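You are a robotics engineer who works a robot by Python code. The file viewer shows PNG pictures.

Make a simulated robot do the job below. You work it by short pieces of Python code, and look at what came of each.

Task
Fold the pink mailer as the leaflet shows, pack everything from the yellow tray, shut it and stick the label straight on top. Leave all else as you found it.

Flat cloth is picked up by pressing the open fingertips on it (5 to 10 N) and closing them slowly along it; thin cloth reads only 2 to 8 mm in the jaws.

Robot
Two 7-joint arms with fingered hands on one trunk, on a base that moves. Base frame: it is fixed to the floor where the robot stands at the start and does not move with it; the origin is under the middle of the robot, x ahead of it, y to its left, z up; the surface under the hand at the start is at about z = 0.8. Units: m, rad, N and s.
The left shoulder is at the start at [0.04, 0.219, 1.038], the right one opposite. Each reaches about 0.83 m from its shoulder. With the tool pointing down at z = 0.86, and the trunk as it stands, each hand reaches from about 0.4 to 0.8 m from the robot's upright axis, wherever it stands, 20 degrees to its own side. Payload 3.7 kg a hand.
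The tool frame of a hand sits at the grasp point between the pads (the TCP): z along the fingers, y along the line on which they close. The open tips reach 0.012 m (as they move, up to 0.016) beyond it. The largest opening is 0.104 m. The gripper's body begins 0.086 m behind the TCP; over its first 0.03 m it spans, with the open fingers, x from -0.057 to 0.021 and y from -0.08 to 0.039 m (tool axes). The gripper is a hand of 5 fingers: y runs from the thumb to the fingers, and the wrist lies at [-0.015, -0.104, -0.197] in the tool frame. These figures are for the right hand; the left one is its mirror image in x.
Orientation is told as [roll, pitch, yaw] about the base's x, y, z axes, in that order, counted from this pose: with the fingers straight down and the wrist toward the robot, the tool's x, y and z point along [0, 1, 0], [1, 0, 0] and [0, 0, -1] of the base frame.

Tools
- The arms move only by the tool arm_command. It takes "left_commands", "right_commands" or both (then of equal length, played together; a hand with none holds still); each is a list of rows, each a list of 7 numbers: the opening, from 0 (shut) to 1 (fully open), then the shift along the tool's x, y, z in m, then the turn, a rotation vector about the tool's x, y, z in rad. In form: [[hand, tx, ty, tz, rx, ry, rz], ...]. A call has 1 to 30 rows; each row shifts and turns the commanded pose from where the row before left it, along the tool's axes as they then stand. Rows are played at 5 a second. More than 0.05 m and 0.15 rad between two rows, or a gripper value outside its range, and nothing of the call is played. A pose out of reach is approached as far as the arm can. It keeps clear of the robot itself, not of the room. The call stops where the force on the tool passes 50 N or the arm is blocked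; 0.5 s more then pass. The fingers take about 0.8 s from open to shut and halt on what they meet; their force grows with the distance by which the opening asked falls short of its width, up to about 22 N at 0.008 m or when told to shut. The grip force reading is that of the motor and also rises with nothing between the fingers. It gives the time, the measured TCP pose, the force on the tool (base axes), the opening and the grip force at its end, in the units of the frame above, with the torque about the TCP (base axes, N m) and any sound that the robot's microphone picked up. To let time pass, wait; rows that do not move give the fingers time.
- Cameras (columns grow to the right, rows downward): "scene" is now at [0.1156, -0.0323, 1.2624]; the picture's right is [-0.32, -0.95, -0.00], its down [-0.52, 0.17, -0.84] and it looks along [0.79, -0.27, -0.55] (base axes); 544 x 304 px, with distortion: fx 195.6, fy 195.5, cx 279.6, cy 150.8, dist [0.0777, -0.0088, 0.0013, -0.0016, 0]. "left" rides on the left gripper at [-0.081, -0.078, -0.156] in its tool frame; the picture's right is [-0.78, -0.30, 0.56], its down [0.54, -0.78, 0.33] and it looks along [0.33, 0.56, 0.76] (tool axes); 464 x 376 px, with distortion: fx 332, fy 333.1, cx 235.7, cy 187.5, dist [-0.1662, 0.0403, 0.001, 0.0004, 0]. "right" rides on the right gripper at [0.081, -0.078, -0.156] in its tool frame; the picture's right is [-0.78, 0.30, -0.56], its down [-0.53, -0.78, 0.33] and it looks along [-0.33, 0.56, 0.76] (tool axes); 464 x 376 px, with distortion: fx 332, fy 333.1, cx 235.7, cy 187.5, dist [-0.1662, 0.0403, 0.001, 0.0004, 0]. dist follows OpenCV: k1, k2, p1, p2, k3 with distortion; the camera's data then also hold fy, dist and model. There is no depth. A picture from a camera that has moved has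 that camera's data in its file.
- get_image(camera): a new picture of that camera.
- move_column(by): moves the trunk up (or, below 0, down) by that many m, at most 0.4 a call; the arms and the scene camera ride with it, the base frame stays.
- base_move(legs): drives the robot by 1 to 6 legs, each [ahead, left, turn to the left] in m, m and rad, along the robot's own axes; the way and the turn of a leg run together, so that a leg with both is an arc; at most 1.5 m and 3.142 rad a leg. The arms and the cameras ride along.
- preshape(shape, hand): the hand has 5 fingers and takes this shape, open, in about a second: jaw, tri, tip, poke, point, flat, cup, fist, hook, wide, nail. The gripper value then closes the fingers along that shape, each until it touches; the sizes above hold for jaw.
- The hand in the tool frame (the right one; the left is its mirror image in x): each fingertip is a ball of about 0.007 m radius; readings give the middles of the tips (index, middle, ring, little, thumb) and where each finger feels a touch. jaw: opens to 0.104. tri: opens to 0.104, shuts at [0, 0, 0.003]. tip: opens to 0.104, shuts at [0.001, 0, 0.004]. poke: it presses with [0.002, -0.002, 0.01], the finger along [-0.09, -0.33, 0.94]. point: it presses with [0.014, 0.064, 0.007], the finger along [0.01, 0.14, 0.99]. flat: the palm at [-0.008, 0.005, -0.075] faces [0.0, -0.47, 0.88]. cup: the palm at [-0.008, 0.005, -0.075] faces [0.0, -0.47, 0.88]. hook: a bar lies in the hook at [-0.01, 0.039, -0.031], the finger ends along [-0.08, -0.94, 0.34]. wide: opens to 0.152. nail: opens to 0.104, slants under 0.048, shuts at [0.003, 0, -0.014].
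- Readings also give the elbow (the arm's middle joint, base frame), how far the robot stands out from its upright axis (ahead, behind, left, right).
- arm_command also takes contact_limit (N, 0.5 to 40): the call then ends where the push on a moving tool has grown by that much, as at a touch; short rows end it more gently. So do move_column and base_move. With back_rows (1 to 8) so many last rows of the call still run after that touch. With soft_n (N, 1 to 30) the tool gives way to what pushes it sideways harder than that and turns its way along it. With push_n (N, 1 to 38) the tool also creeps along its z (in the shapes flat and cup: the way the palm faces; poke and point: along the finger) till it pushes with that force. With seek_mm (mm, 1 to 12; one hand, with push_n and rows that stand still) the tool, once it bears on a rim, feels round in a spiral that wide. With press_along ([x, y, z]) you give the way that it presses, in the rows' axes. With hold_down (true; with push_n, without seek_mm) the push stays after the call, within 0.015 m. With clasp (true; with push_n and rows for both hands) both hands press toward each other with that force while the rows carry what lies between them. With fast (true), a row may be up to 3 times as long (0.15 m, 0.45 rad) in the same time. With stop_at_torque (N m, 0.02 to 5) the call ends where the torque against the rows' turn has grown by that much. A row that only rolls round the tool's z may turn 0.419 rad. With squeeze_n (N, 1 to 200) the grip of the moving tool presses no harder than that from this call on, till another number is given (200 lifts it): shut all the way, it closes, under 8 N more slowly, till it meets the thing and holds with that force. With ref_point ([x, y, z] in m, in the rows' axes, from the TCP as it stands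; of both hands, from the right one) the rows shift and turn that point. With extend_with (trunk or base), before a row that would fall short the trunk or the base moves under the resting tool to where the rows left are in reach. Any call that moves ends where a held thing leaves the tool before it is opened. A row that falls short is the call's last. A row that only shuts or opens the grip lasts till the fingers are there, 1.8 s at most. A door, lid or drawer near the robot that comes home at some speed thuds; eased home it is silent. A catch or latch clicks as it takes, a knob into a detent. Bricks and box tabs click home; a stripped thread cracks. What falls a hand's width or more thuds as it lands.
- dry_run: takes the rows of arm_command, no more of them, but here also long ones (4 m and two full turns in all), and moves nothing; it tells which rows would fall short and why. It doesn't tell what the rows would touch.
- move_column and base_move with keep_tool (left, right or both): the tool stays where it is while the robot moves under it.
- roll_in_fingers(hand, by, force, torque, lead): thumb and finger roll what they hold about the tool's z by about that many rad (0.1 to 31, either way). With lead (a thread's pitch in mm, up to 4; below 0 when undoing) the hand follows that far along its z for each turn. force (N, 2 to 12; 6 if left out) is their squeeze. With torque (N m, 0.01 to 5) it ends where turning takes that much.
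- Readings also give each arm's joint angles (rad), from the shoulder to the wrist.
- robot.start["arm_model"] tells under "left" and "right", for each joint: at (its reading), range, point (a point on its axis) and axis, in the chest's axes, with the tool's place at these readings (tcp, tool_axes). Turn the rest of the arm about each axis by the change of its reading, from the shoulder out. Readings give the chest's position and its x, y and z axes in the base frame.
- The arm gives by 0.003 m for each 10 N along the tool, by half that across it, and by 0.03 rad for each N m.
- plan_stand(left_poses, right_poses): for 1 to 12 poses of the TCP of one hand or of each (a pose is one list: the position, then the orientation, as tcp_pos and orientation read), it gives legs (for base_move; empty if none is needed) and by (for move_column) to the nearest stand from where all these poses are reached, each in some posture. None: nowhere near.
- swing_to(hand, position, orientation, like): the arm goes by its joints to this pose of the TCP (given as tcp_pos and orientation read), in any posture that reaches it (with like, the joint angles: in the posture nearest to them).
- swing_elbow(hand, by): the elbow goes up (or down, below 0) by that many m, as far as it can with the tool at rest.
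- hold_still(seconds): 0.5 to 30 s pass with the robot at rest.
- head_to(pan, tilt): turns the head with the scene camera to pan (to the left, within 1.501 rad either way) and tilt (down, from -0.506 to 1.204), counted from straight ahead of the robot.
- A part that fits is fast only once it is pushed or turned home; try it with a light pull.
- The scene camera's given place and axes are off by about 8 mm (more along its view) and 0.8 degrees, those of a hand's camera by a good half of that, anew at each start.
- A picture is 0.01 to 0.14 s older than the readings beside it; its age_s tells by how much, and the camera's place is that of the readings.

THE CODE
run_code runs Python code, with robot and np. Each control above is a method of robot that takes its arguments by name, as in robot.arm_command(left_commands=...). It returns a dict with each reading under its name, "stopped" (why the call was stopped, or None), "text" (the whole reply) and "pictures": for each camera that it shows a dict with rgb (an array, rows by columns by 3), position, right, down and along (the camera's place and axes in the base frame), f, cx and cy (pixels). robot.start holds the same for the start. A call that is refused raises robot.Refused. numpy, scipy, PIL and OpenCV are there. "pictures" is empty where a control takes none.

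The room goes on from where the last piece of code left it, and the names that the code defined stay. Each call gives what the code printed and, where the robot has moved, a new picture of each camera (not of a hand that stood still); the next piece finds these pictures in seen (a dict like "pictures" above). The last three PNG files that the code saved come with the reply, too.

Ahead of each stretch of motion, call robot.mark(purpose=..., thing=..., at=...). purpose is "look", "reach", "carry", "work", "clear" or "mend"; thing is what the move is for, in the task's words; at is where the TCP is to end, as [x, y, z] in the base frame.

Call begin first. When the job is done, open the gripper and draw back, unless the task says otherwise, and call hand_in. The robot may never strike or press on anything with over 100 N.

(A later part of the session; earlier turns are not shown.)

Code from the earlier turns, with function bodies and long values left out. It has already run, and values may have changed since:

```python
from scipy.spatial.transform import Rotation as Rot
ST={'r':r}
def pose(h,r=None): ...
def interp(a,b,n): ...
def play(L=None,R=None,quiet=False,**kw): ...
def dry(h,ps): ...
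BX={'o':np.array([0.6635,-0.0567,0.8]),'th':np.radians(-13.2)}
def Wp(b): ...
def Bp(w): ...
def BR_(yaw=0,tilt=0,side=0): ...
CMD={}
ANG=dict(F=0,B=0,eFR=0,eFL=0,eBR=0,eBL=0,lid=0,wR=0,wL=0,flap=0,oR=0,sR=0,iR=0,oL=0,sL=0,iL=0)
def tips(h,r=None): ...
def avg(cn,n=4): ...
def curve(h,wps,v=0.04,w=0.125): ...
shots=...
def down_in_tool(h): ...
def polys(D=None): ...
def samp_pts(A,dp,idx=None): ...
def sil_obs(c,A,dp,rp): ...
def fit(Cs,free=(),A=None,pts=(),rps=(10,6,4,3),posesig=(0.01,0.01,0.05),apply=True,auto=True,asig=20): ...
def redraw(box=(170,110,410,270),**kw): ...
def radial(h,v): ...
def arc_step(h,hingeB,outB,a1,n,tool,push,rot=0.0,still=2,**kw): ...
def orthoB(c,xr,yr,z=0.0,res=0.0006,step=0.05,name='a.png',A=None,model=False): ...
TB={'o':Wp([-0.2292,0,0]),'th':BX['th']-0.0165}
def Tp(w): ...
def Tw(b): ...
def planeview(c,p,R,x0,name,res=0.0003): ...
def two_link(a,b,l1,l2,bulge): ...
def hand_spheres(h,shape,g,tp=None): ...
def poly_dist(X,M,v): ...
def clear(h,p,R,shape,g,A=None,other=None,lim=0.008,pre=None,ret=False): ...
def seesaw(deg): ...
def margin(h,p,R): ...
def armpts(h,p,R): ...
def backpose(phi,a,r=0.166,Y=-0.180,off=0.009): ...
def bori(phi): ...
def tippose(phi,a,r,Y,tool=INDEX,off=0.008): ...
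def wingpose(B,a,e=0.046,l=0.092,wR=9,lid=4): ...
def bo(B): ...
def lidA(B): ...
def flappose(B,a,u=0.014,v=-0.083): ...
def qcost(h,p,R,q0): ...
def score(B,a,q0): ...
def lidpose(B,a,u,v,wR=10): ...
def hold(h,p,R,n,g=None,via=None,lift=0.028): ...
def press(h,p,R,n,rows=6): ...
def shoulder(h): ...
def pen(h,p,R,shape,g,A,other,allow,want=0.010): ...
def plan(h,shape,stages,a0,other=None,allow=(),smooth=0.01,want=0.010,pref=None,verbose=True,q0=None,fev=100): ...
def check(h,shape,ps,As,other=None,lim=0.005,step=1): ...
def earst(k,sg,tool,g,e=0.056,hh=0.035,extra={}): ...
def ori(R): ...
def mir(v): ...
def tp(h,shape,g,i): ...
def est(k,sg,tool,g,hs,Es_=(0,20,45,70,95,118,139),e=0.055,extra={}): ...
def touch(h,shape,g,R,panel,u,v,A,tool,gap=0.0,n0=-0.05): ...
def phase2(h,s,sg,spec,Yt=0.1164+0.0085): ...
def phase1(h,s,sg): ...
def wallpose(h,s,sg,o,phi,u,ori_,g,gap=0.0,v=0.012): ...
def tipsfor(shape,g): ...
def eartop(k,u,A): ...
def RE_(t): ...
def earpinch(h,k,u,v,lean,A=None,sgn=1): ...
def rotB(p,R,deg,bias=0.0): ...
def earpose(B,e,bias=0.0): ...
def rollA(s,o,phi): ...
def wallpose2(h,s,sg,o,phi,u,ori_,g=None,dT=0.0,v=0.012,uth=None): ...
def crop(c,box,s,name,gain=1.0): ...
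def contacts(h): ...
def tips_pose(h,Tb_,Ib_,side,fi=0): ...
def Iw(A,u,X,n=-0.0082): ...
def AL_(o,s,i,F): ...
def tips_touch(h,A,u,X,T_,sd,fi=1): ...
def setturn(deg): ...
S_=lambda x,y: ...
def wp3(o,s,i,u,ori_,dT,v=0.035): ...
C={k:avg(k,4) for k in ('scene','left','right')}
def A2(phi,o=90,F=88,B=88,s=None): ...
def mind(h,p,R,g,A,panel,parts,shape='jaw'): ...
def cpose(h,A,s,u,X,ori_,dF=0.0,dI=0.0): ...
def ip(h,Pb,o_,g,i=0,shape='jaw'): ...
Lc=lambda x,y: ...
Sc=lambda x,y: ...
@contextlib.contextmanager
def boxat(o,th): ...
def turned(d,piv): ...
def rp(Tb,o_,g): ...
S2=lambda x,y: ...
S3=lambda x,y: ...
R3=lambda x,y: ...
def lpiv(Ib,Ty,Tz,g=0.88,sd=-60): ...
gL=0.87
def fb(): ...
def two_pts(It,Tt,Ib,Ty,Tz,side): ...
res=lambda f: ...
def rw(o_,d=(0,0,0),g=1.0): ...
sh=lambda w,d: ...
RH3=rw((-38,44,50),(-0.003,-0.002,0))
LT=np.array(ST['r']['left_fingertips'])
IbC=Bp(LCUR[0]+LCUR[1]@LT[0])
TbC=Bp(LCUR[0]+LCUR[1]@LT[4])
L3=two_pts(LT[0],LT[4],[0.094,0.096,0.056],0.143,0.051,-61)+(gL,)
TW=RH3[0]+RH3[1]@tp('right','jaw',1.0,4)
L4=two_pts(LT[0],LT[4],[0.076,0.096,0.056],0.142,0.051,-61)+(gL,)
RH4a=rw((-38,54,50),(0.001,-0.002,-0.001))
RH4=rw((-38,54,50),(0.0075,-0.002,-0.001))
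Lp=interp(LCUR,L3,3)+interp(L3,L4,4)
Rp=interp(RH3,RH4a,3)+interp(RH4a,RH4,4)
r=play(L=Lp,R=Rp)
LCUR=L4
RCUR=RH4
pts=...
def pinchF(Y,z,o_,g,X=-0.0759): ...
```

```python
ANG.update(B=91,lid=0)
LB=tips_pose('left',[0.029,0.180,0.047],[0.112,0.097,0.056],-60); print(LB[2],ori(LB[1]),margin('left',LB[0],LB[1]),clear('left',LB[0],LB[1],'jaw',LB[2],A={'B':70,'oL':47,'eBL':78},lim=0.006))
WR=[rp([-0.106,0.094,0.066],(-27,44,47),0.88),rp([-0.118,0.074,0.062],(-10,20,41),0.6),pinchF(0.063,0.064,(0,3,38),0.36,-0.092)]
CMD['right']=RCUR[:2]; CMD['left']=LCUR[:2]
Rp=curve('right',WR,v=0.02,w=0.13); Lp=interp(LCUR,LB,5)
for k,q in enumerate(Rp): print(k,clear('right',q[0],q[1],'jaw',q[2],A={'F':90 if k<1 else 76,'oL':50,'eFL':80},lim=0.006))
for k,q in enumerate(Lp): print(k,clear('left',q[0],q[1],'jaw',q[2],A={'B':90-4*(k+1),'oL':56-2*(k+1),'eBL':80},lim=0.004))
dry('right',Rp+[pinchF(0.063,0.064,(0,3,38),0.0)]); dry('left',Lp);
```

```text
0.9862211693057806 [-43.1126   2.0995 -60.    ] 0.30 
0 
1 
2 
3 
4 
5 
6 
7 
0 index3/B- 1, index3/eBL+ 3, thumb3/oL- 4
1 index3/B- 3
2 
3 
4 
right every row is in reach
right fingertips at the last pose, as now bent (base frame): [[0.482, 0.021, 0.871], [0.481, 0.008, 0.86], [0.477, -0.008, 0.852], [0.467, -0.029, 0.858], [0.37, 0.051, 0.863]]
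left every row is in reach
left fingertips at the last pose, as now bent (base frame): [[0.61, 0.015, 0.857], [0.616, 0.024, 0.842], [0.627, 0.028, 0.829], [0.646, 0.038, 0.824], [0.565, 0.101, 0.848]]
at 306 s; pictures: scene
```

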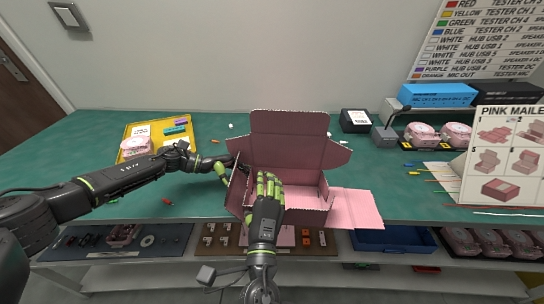

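```python
robot.mark(purpose='mend',thing='front wall of the pink mailer: pinch it to hold the box',at=WR[-1][0].tolist())
CMD['right']=RCUR[:2]; CMD['left']=LCUR[:2]
r=play(L=Lp,R=Rp); LCUR=LB; RCUR=WR[-1]; fb(); print(r['left_fingertips'])
ANG.update(B=72,F=74,oL=48,eFL=78,eBL=78)
shots(box=(170,100,410,260))
```

```text
t 307.9 stopped: None
  left [0.5927 0.063  0.852 ] [-1.04  -0.043 -1.047] F [0.2, 0.2, -0.9] T [-0.01, 0.03, -0.01] w 0.1017 ff 0.1
  right [0.4105 0.0363 0.8661] [ 0.662 -0.052 -0.3  ] F [0.3, -0.1, 0.6] T [-0.02, -0.03, 0.02] w 0.0466 ff 0.0
  > left joints allow a turn about the tool's z of: [0.0, -0.524]
  > right joints allow a turn about the tool's z of: [0.698, -1.222]
FL [ 0.1  0.2 -0.9] FR [ 0.3 -0.   0.6]
 cL None 
 cR None
[[-0.0063, 0.0586, 0.0036], [0.0112, 0.0585, 0.0036], [0.0275, 0.0576, -0.0002], [0.0428, 0.0571, -0.0183], [-0.0002, -0.0595, 0.0021]]
at 308 s; pictures: scene, right, left, a.png, b.png, c.png
```

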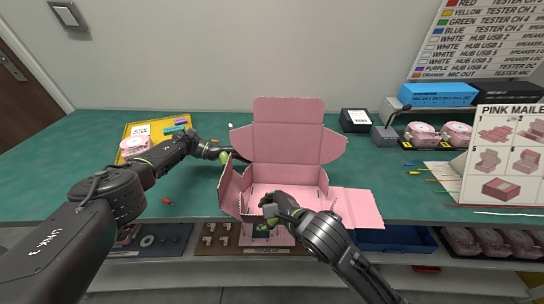

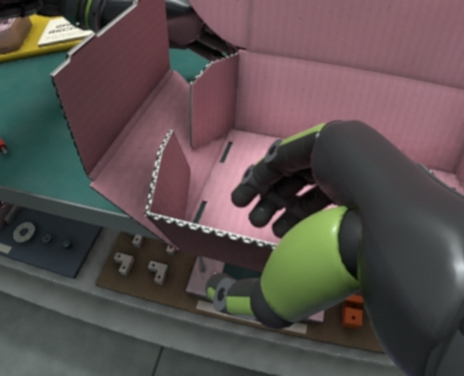

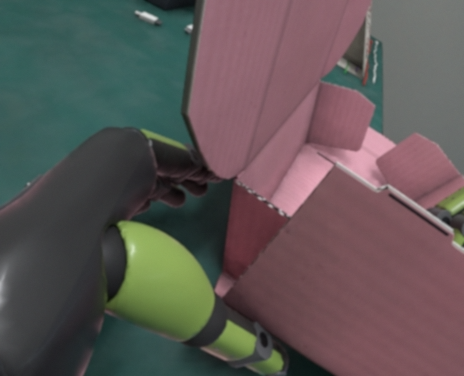

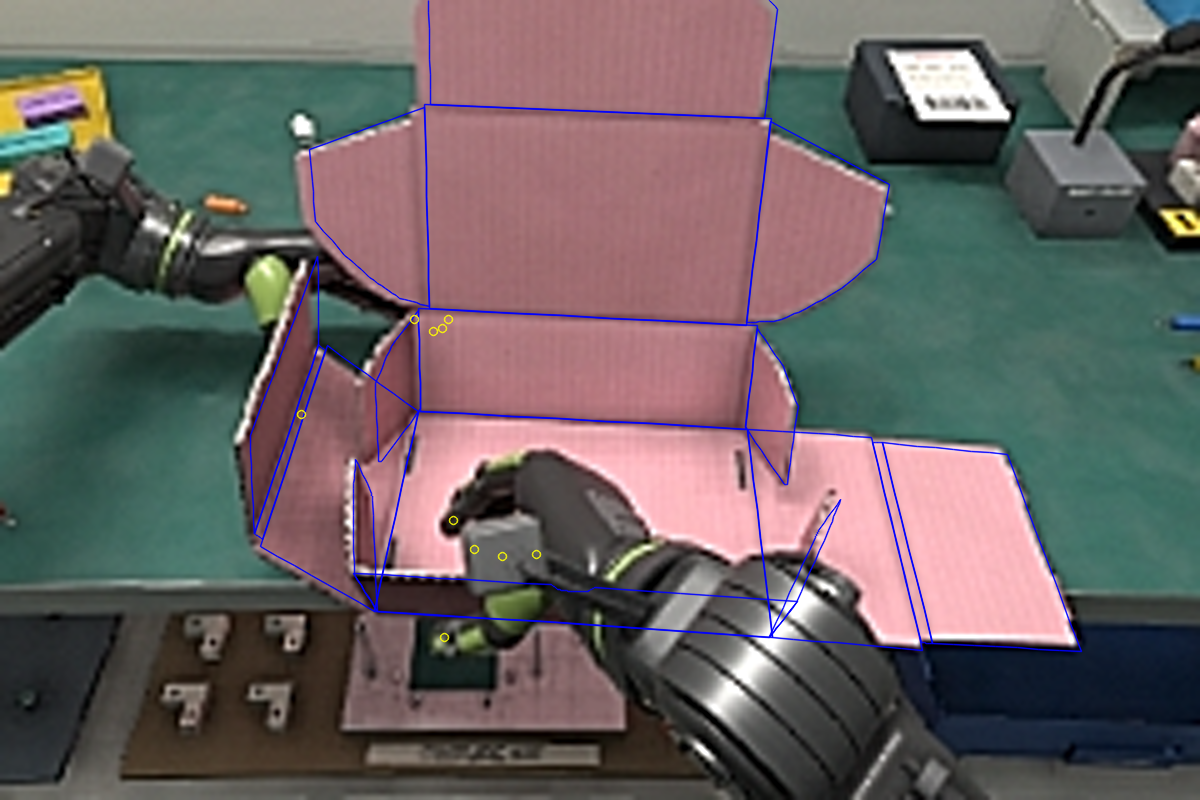

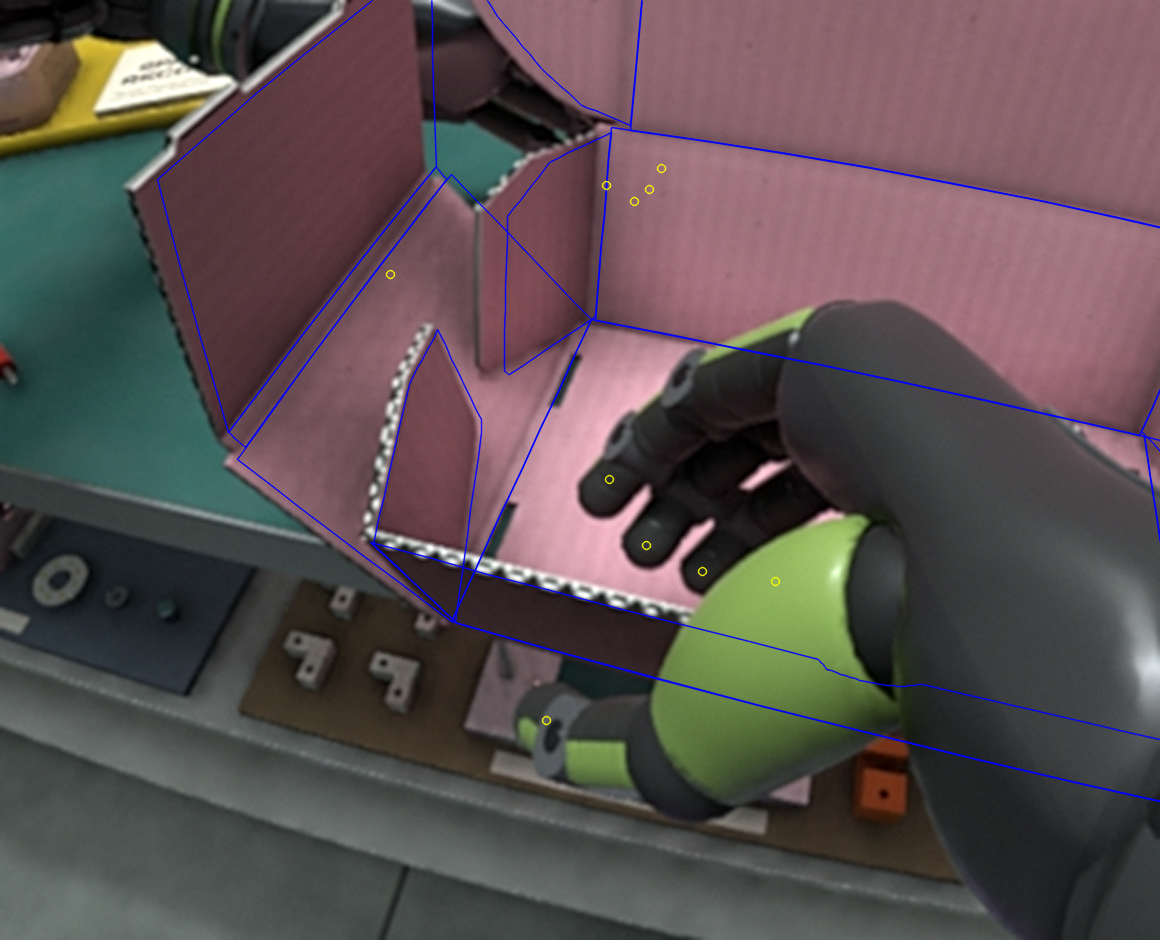

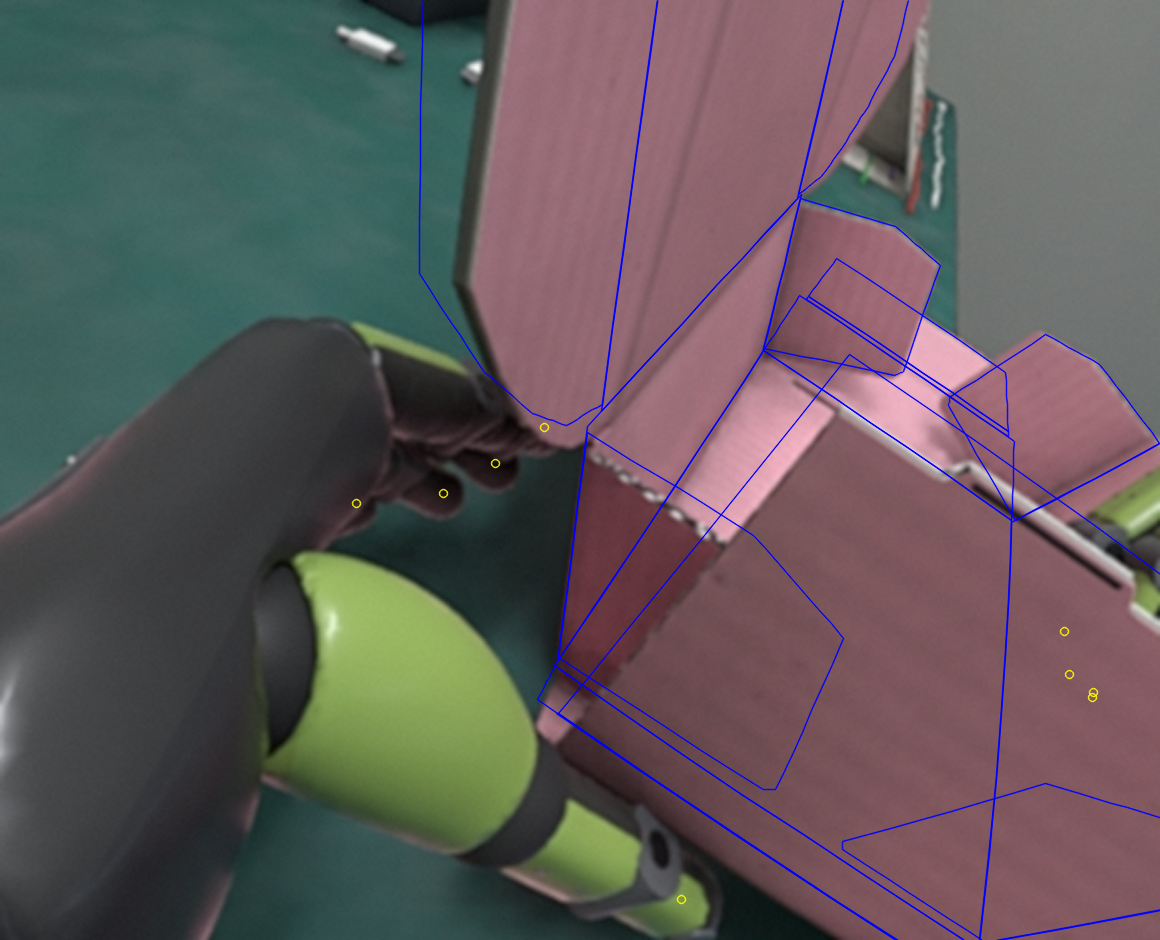

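```python
P0=pinchF(0.063,0.064,(6,3,38),0.0,-0.088); P1=pinchF(0.063,0.065,(10,3,38),0.0,-0.0755)
print(clear('right',P1[0],P1[1],'jaw',0.03,A={'F':90,'oL':90,'iL':45,'eFL':90},lim=0.008))
CMD['right']=RCUR[:2]
robot.mark(purpose='work',thing='front wall of the pink mailer',at=P1[0].tolist())
r=play(R=interp(RCUR,P0,3)+interp(P0,P1,3)+[P1]); RCUR=P1; fb(); print(Bp(tips('right')).round(4))
ANG.update(F=90,eFL=86)
shots(box=(170,100,410,260))
```

```text
index3/F+ -0, thumb3/F- 1, thumb2/F- 2, middle3/F+ 3, ring3/F+ 7
t 310.5 stopped: None
  right [0.4264 0.0308 0.8679] [ 0.666 -0.053 -0.127] F [0.7, -0.3, -0.2] T [-0.03, -0.06, -0.07] w 0.0008 ff 22.3
  > right_touch: [[0.0097, -0.0008, 0.0051], [-0.0091, -0.0029, 0.0038], [-0.0268, -0.0037, 0.0012], -, [0.0022, -0.0054, 0.0005]]
  > right joints allow a turn about the tool's z of: [0.873, -4.014]
FL [-0.1  0.1 -0.9] FR [ 0.8 -0.1 -0.2]
 cL None 
 cR [[-0.0771, 0.0725, 0.0679], [-0.076, 0.0569, 0.0572], [-0.0737, 0.0416, 0.0483], None, [-0.0801, 0.0632, 0.0667]]
[[-0.0722  0.0721  0.0702]
 [-0.0706  0.0567  0.0579]
 [-0.0701  0.0413  0.0491]
 [-0.0648  0.022   0.0503]
 [-0.0842  0.0628  0.0657]]
at 311 s; pictures: scene, right, a.png, b.png, c.png
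```

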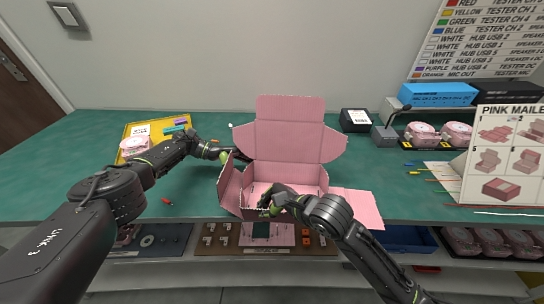

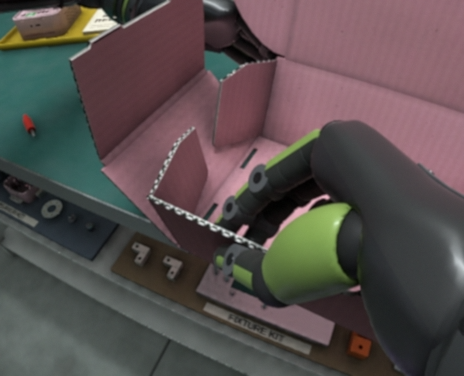

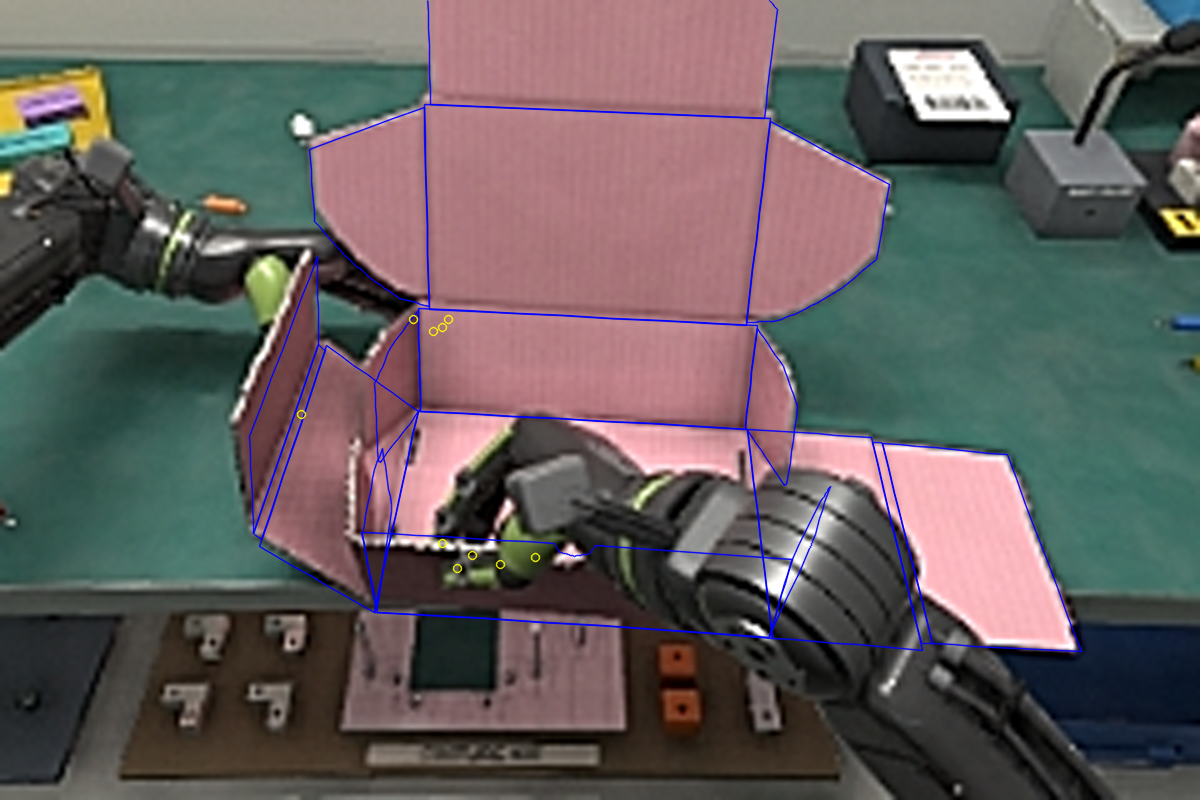

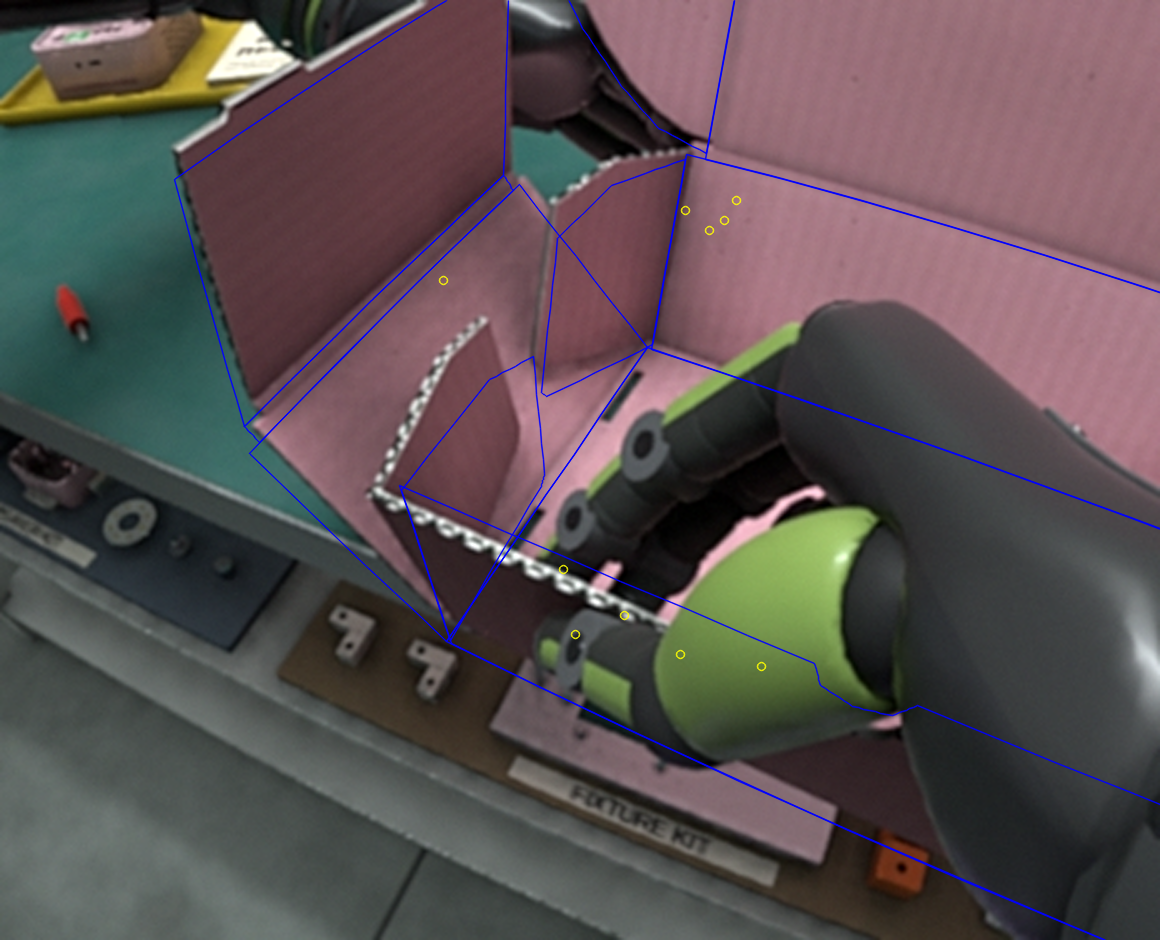

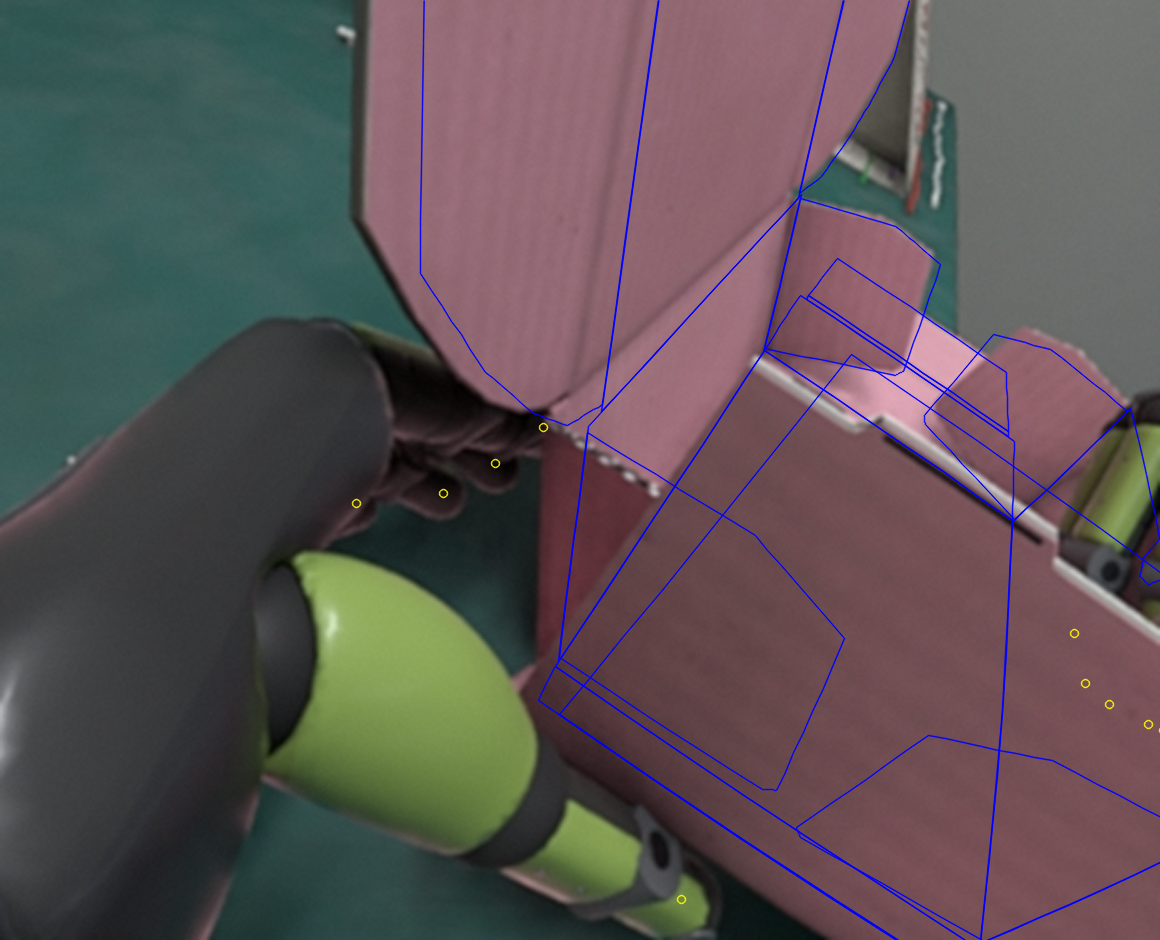

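```python
gL=0.755
w1=lpiv([0.120,0.097,0.055],0.162,0.048,gL,-60); w2=lpiv([0.112,0.091,0.055],0.137,0.053,gL,-61); w3=lpiv([0.083,0.089,0.055],0.136,0.054,gL,-62)
for w,A in((w1,{'oL':55,'B':68}),(w2,{'oL':79,'B':70}),(w3,{'oL':80,'B':90})): print(ori(w[1]).round(0),margin('left',w[0],w[1]),clear('left',w[0],w[1],'jaw',gL,A=A,lim=0.004))
CMD['left']=LCUR[:2]
robot.mark(purpose='work',thing='left side wall and back wall of the pink mailer',at=w3[0].tolist())
r=play(L=interp(LCUR,w1,3)+interp(w1,w2,5)+interp(w2,w3,6)); LCUR=w3; fb(); print(Bp(tips('left')).round(4),r['left_fingertips'])
ANG.update(B=90,oL=78,eFL=88,eBL=88)
shots(box=(170,100,410,260))
```

```text
[-42.   1. -60.] -- thumb3/oL- 2
[-27.  -2. -61.] 0.75 palm/wL- -0, thumb3/eBL- 1, thumb3/oL- 2
[-28.  -2. -62.] 0.77 index3/B- -1, thumb3/eBL- 0, thumb3/oL- 2, middle3/B- 2
  off left [ 0.0435  0.0048 -0.0021] 0.267
t 311.7 stopped: None
  left [0.5996 0.0522 0.8531] [-1.043 -0.028 -1.037] F [0.9, 1.0, 0.1] T [0.01, -0.01, 0.03] w 0.0305 ff 7.5
  > left_touch: [[-0.008, 0.0221, 0.009], -, -, -, [-0.0049, -0.0088, 0.0066]]
  > left hand out of reach, approached as far as the arm can: row 3 (row 3: the arm is stretched; short by 0.007 m and 0.017 rad)
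  > right_touch: [[0.0105, -0.0011, 0.0039], [-0.0113, -0.0031, 0.0046], [-0.0257, -0.0055, 0.0007], -, [0.0022, -0.0053, 0.0013]]
  > left joints allow a turn about the tool's z of: [0.0, -0.524]
FL [0.6 1.2 0.1] FR [ 0.8 -0.8 -0.5]
 cL [[0.0932, 0.1096, 0.0542], None, None, None, [0.0729, 0.1331, 0.0518]] 
 cR [[-0.0778, 0.0724, 0.0695], [-0.0762, 0.0557, 0.0554], [-0.076, 0.0418, 0.0495], None, [-0.0804, 0.0637, 0.0662]]
[[0.0983 0.1105 0.0528]
 [0.1124 0.1116 0.0403]
 [0.1273 0.1136 0.0279]
 [0.1412 0.1274 0.0224]
 [0.074  0.14   0.0511]] [[-0.0047, 0.0252, 0.0062], [0.0115, 0.0345, 0.0037], [0.0283, 0.0438, 0.0002], [0.0429, 0.0446, -0.014], [-0.0014, -0.0127, 0.0019]]
at 312 s; pictures: scene, left, a.png, b.png, c.png
```

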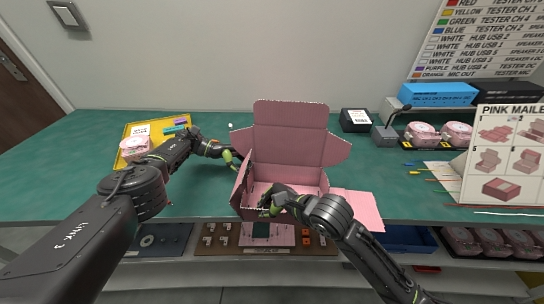

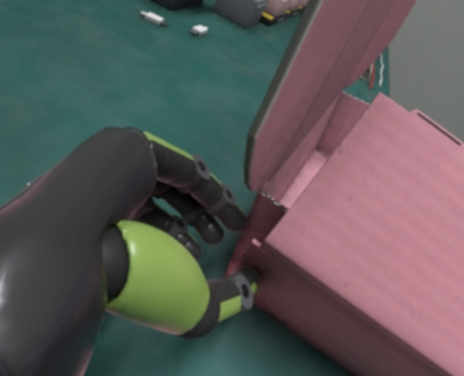

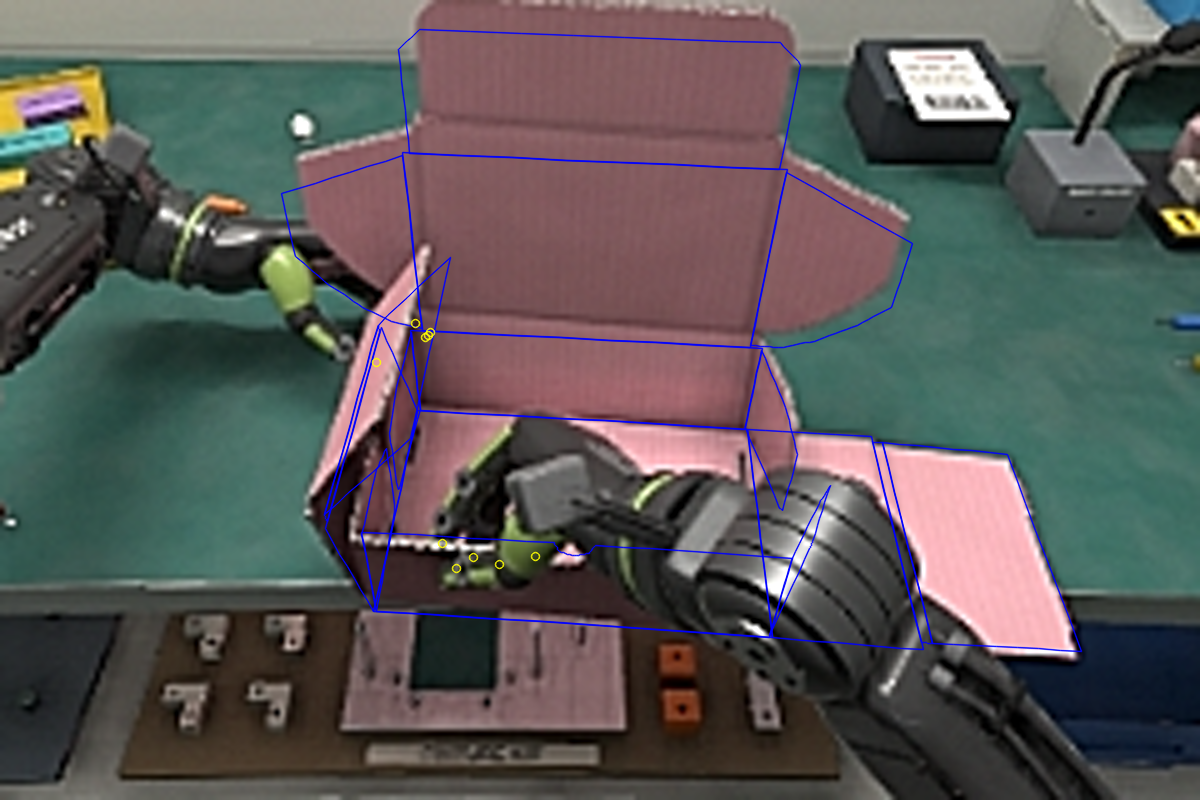

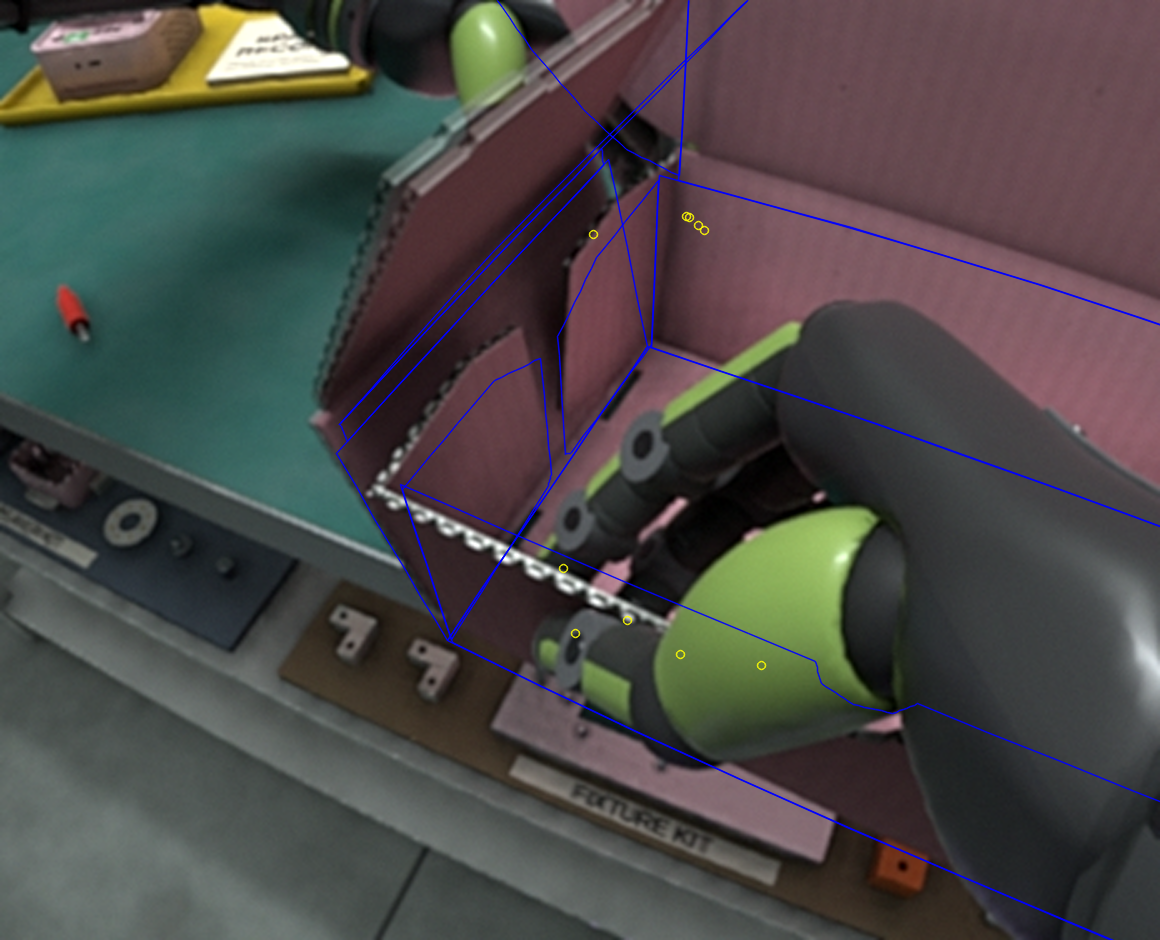

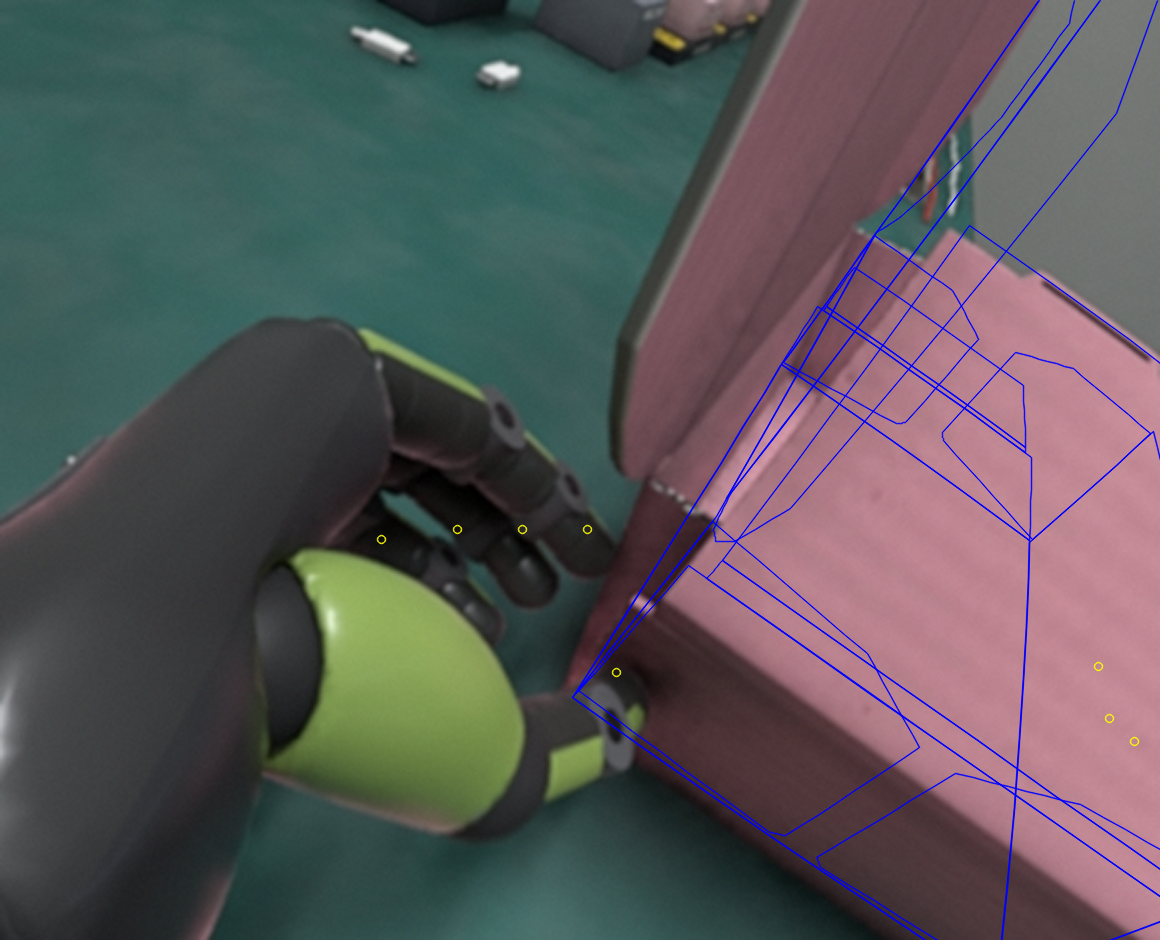

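```python
r=robot.get_image(camera='left'); print(r['text'][:1500])
C={k:avg(k,2) for k in ('scene','left','right')}
crop(C['left'],(0,0,464,376),3,'l.png',1.1); crop(C['right'],(0,0,464,376),3,'r.png',1.15)
```

```text
taken
at 312 s; pictures: l.png, r.png
```

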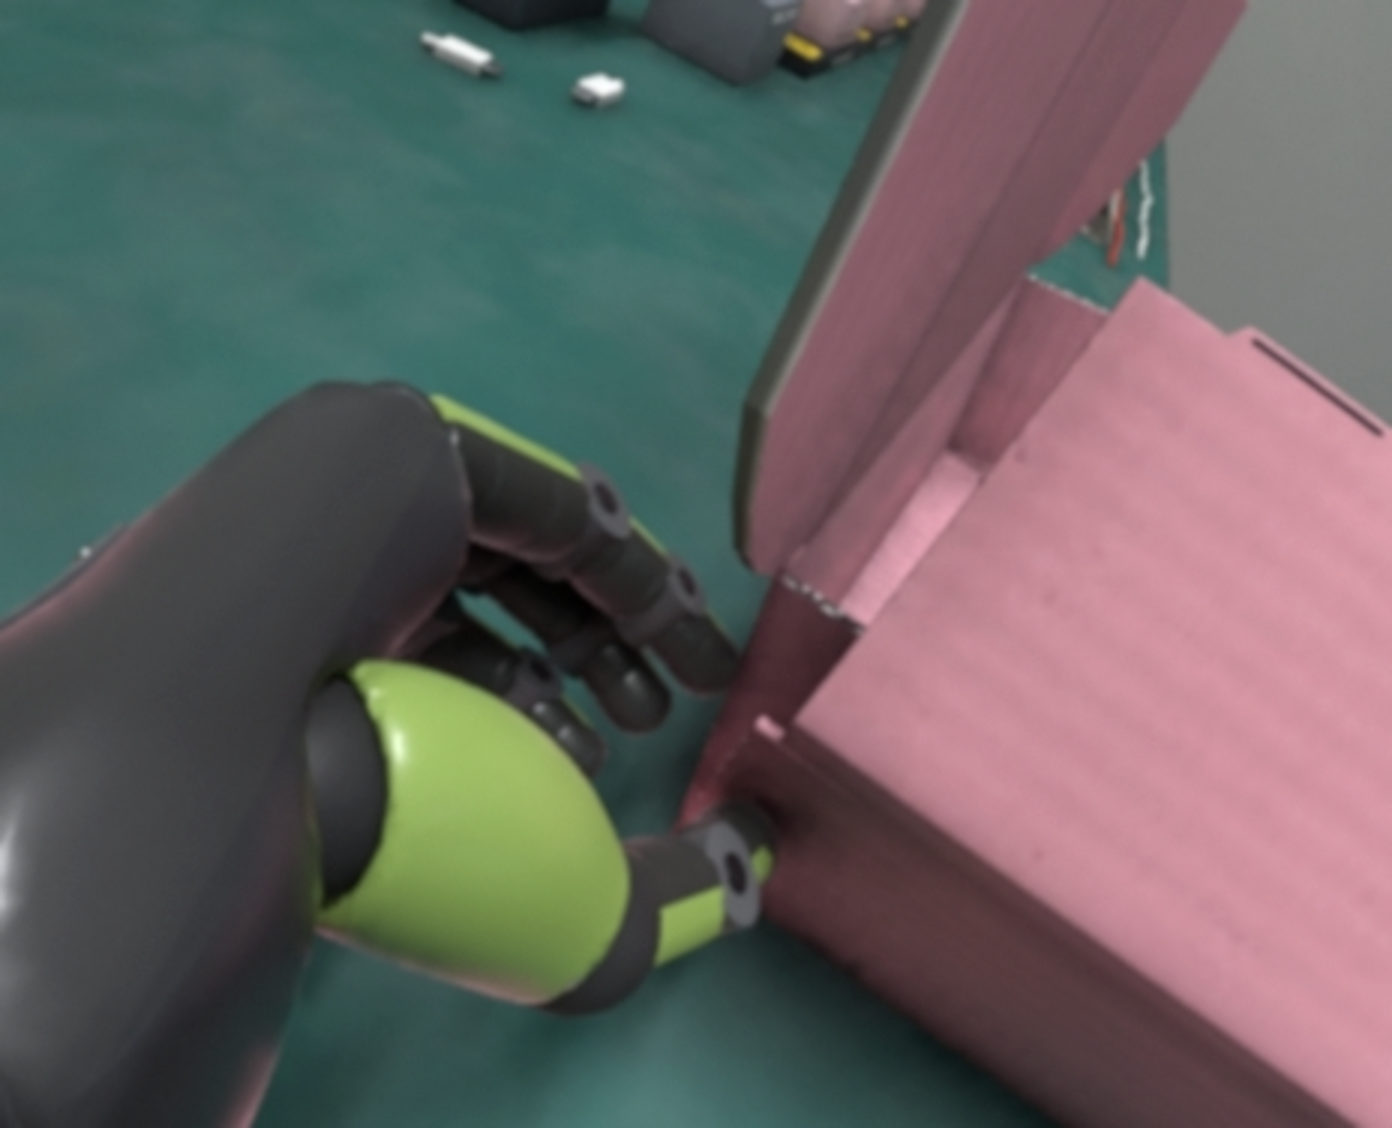

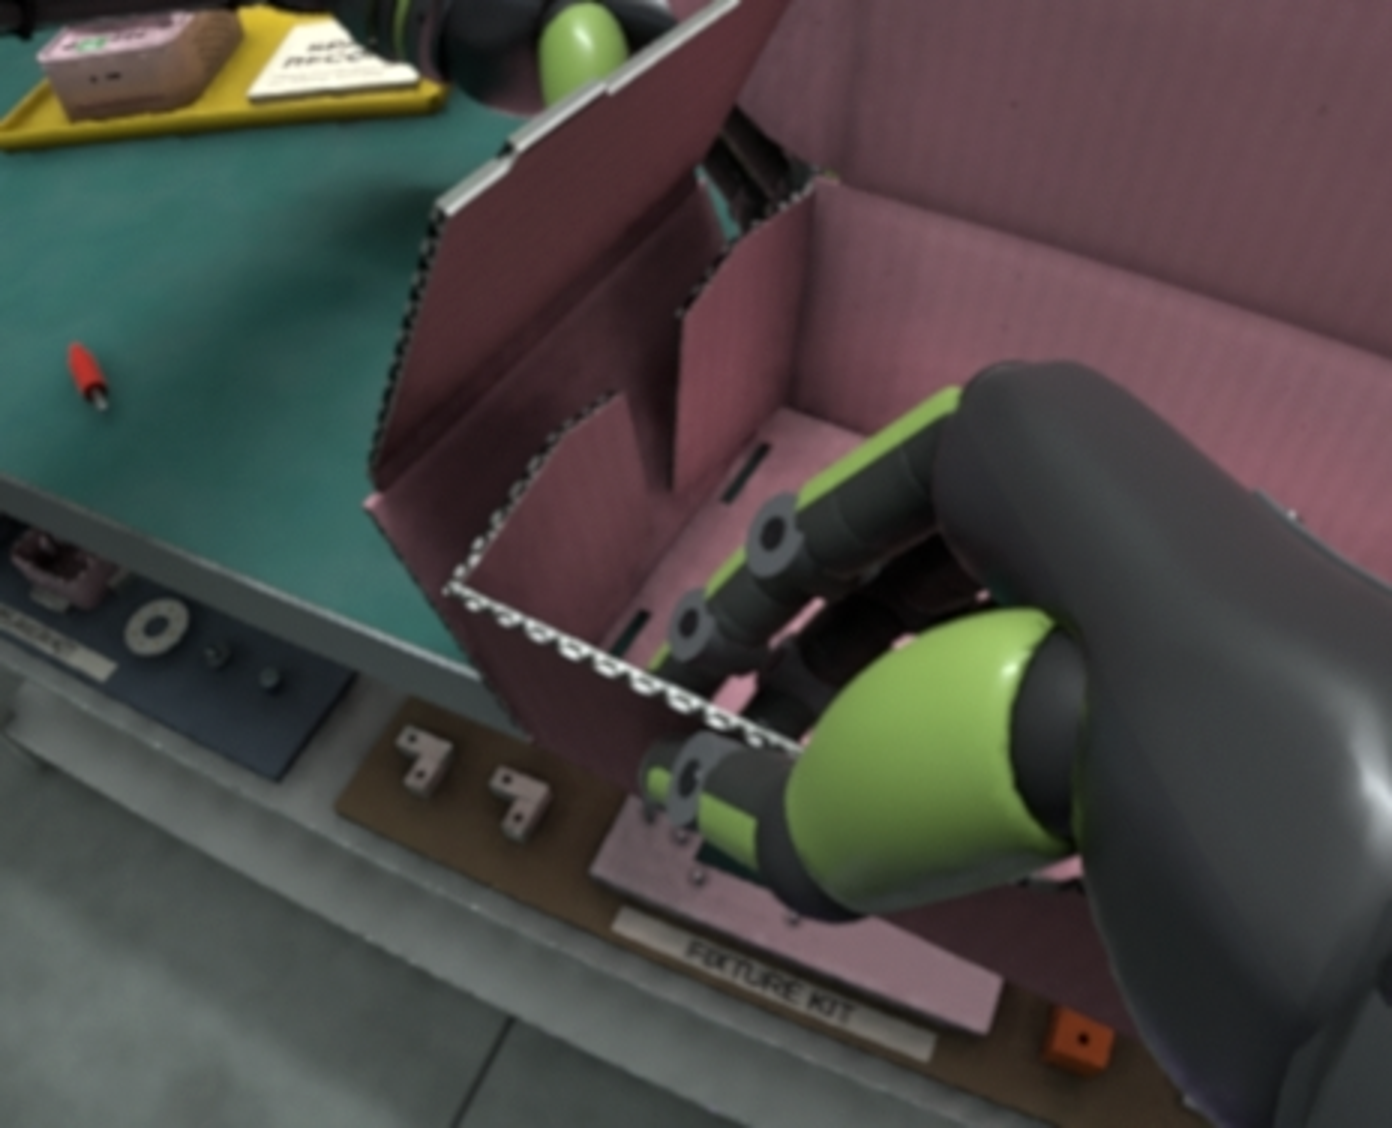

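```python
pl,Rl=pose('left'); a=(pl,Rl,0.45)
w2=lpiv([0.107,0.091,0.055],0.137,0.053,gL,-61)
Lp=interp(a,(a[0]+0.25*(w2[0]-a[0]),Rot.from_matrix(a[1]).as_matrix() if False else interp(a,w2,4)[0][1],gL),1)+interp((a[0],a[1],gL),w2,4)[1:]+interp(w2,w3,6)
CMD['left']=None
rr=dry('left',Lp)
if 'every row' in rr['text']:
    r=play(L=Lp); LCUR=w3; fb(); print(Bp(tips('left')).round(4),r['left_fingertips'])
    shots(box=(170,100,410,260))
```

```text
left every row is in reach
left fingertips at the last pose, as now bent (base frame): [[0.566, 0.031, 0.858], [0.571, 0.036, 0.842], [0.575, 0.048, 0.829], [0.589, 0.059, 0.822], [0.542, 0.06, 0.854]]
  off left [ 0.0423  0.0024 -0.0039] 0.207
t 313.4 stopped: stopped in row 3 (left hand): the held thing left the tool; the commanded pose is now the measured one
  left [0.5984 0.0498 0.8513] [-1.054 -0.018 -0.979] F [-0.7, -0.4, -0.2] T [0.0, -0.03, 0.0] w 0.0804 ff 0.0
  > right_touch: [[0.0063, 0.0002, 0.004], [-0.0111, -0.0026, 0.0028], [-0.0255, -0.0059, 0.0], -, [0.0, -0.0052, 0.0005]]
  > left joints allow a turn about the tool's z of: [0.0, -0.349]
  > stopped in row 3 (left hand): the held thing left the tool; the commanded pose is now the measured one
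FL [-0.6 -0.6 -0.2] FR [ 0.3 -0.9  0.2]
 cL None 
 cR [[-0.0752, 0.0692, 0.0668], [-0.0751, 0.0546, 0.0569], [-0.0758, 0.0412, 0.05], None, [-0.0793, 0.0613, 0.0654]]
[[0.1197 0.0941 0.0548]
 [0.1211 0.1032 0.0382]
 [0.1284 0.1118 0.0252]
 [0.1413 0.1272 0.0187]
 [0.0421 0.1632 0.047 ]] [[-0.0069, 0.0504, 0.003], [0.0114, 0.0454, 0.0043], [0.0282, 0.0455, 0.0009], [0.0438, 0.0456, -0.0133], [0.0006, -0.0536, 0.0019]]
at 314 s; pictures: scene, left, a.png, b.png, c.png
```

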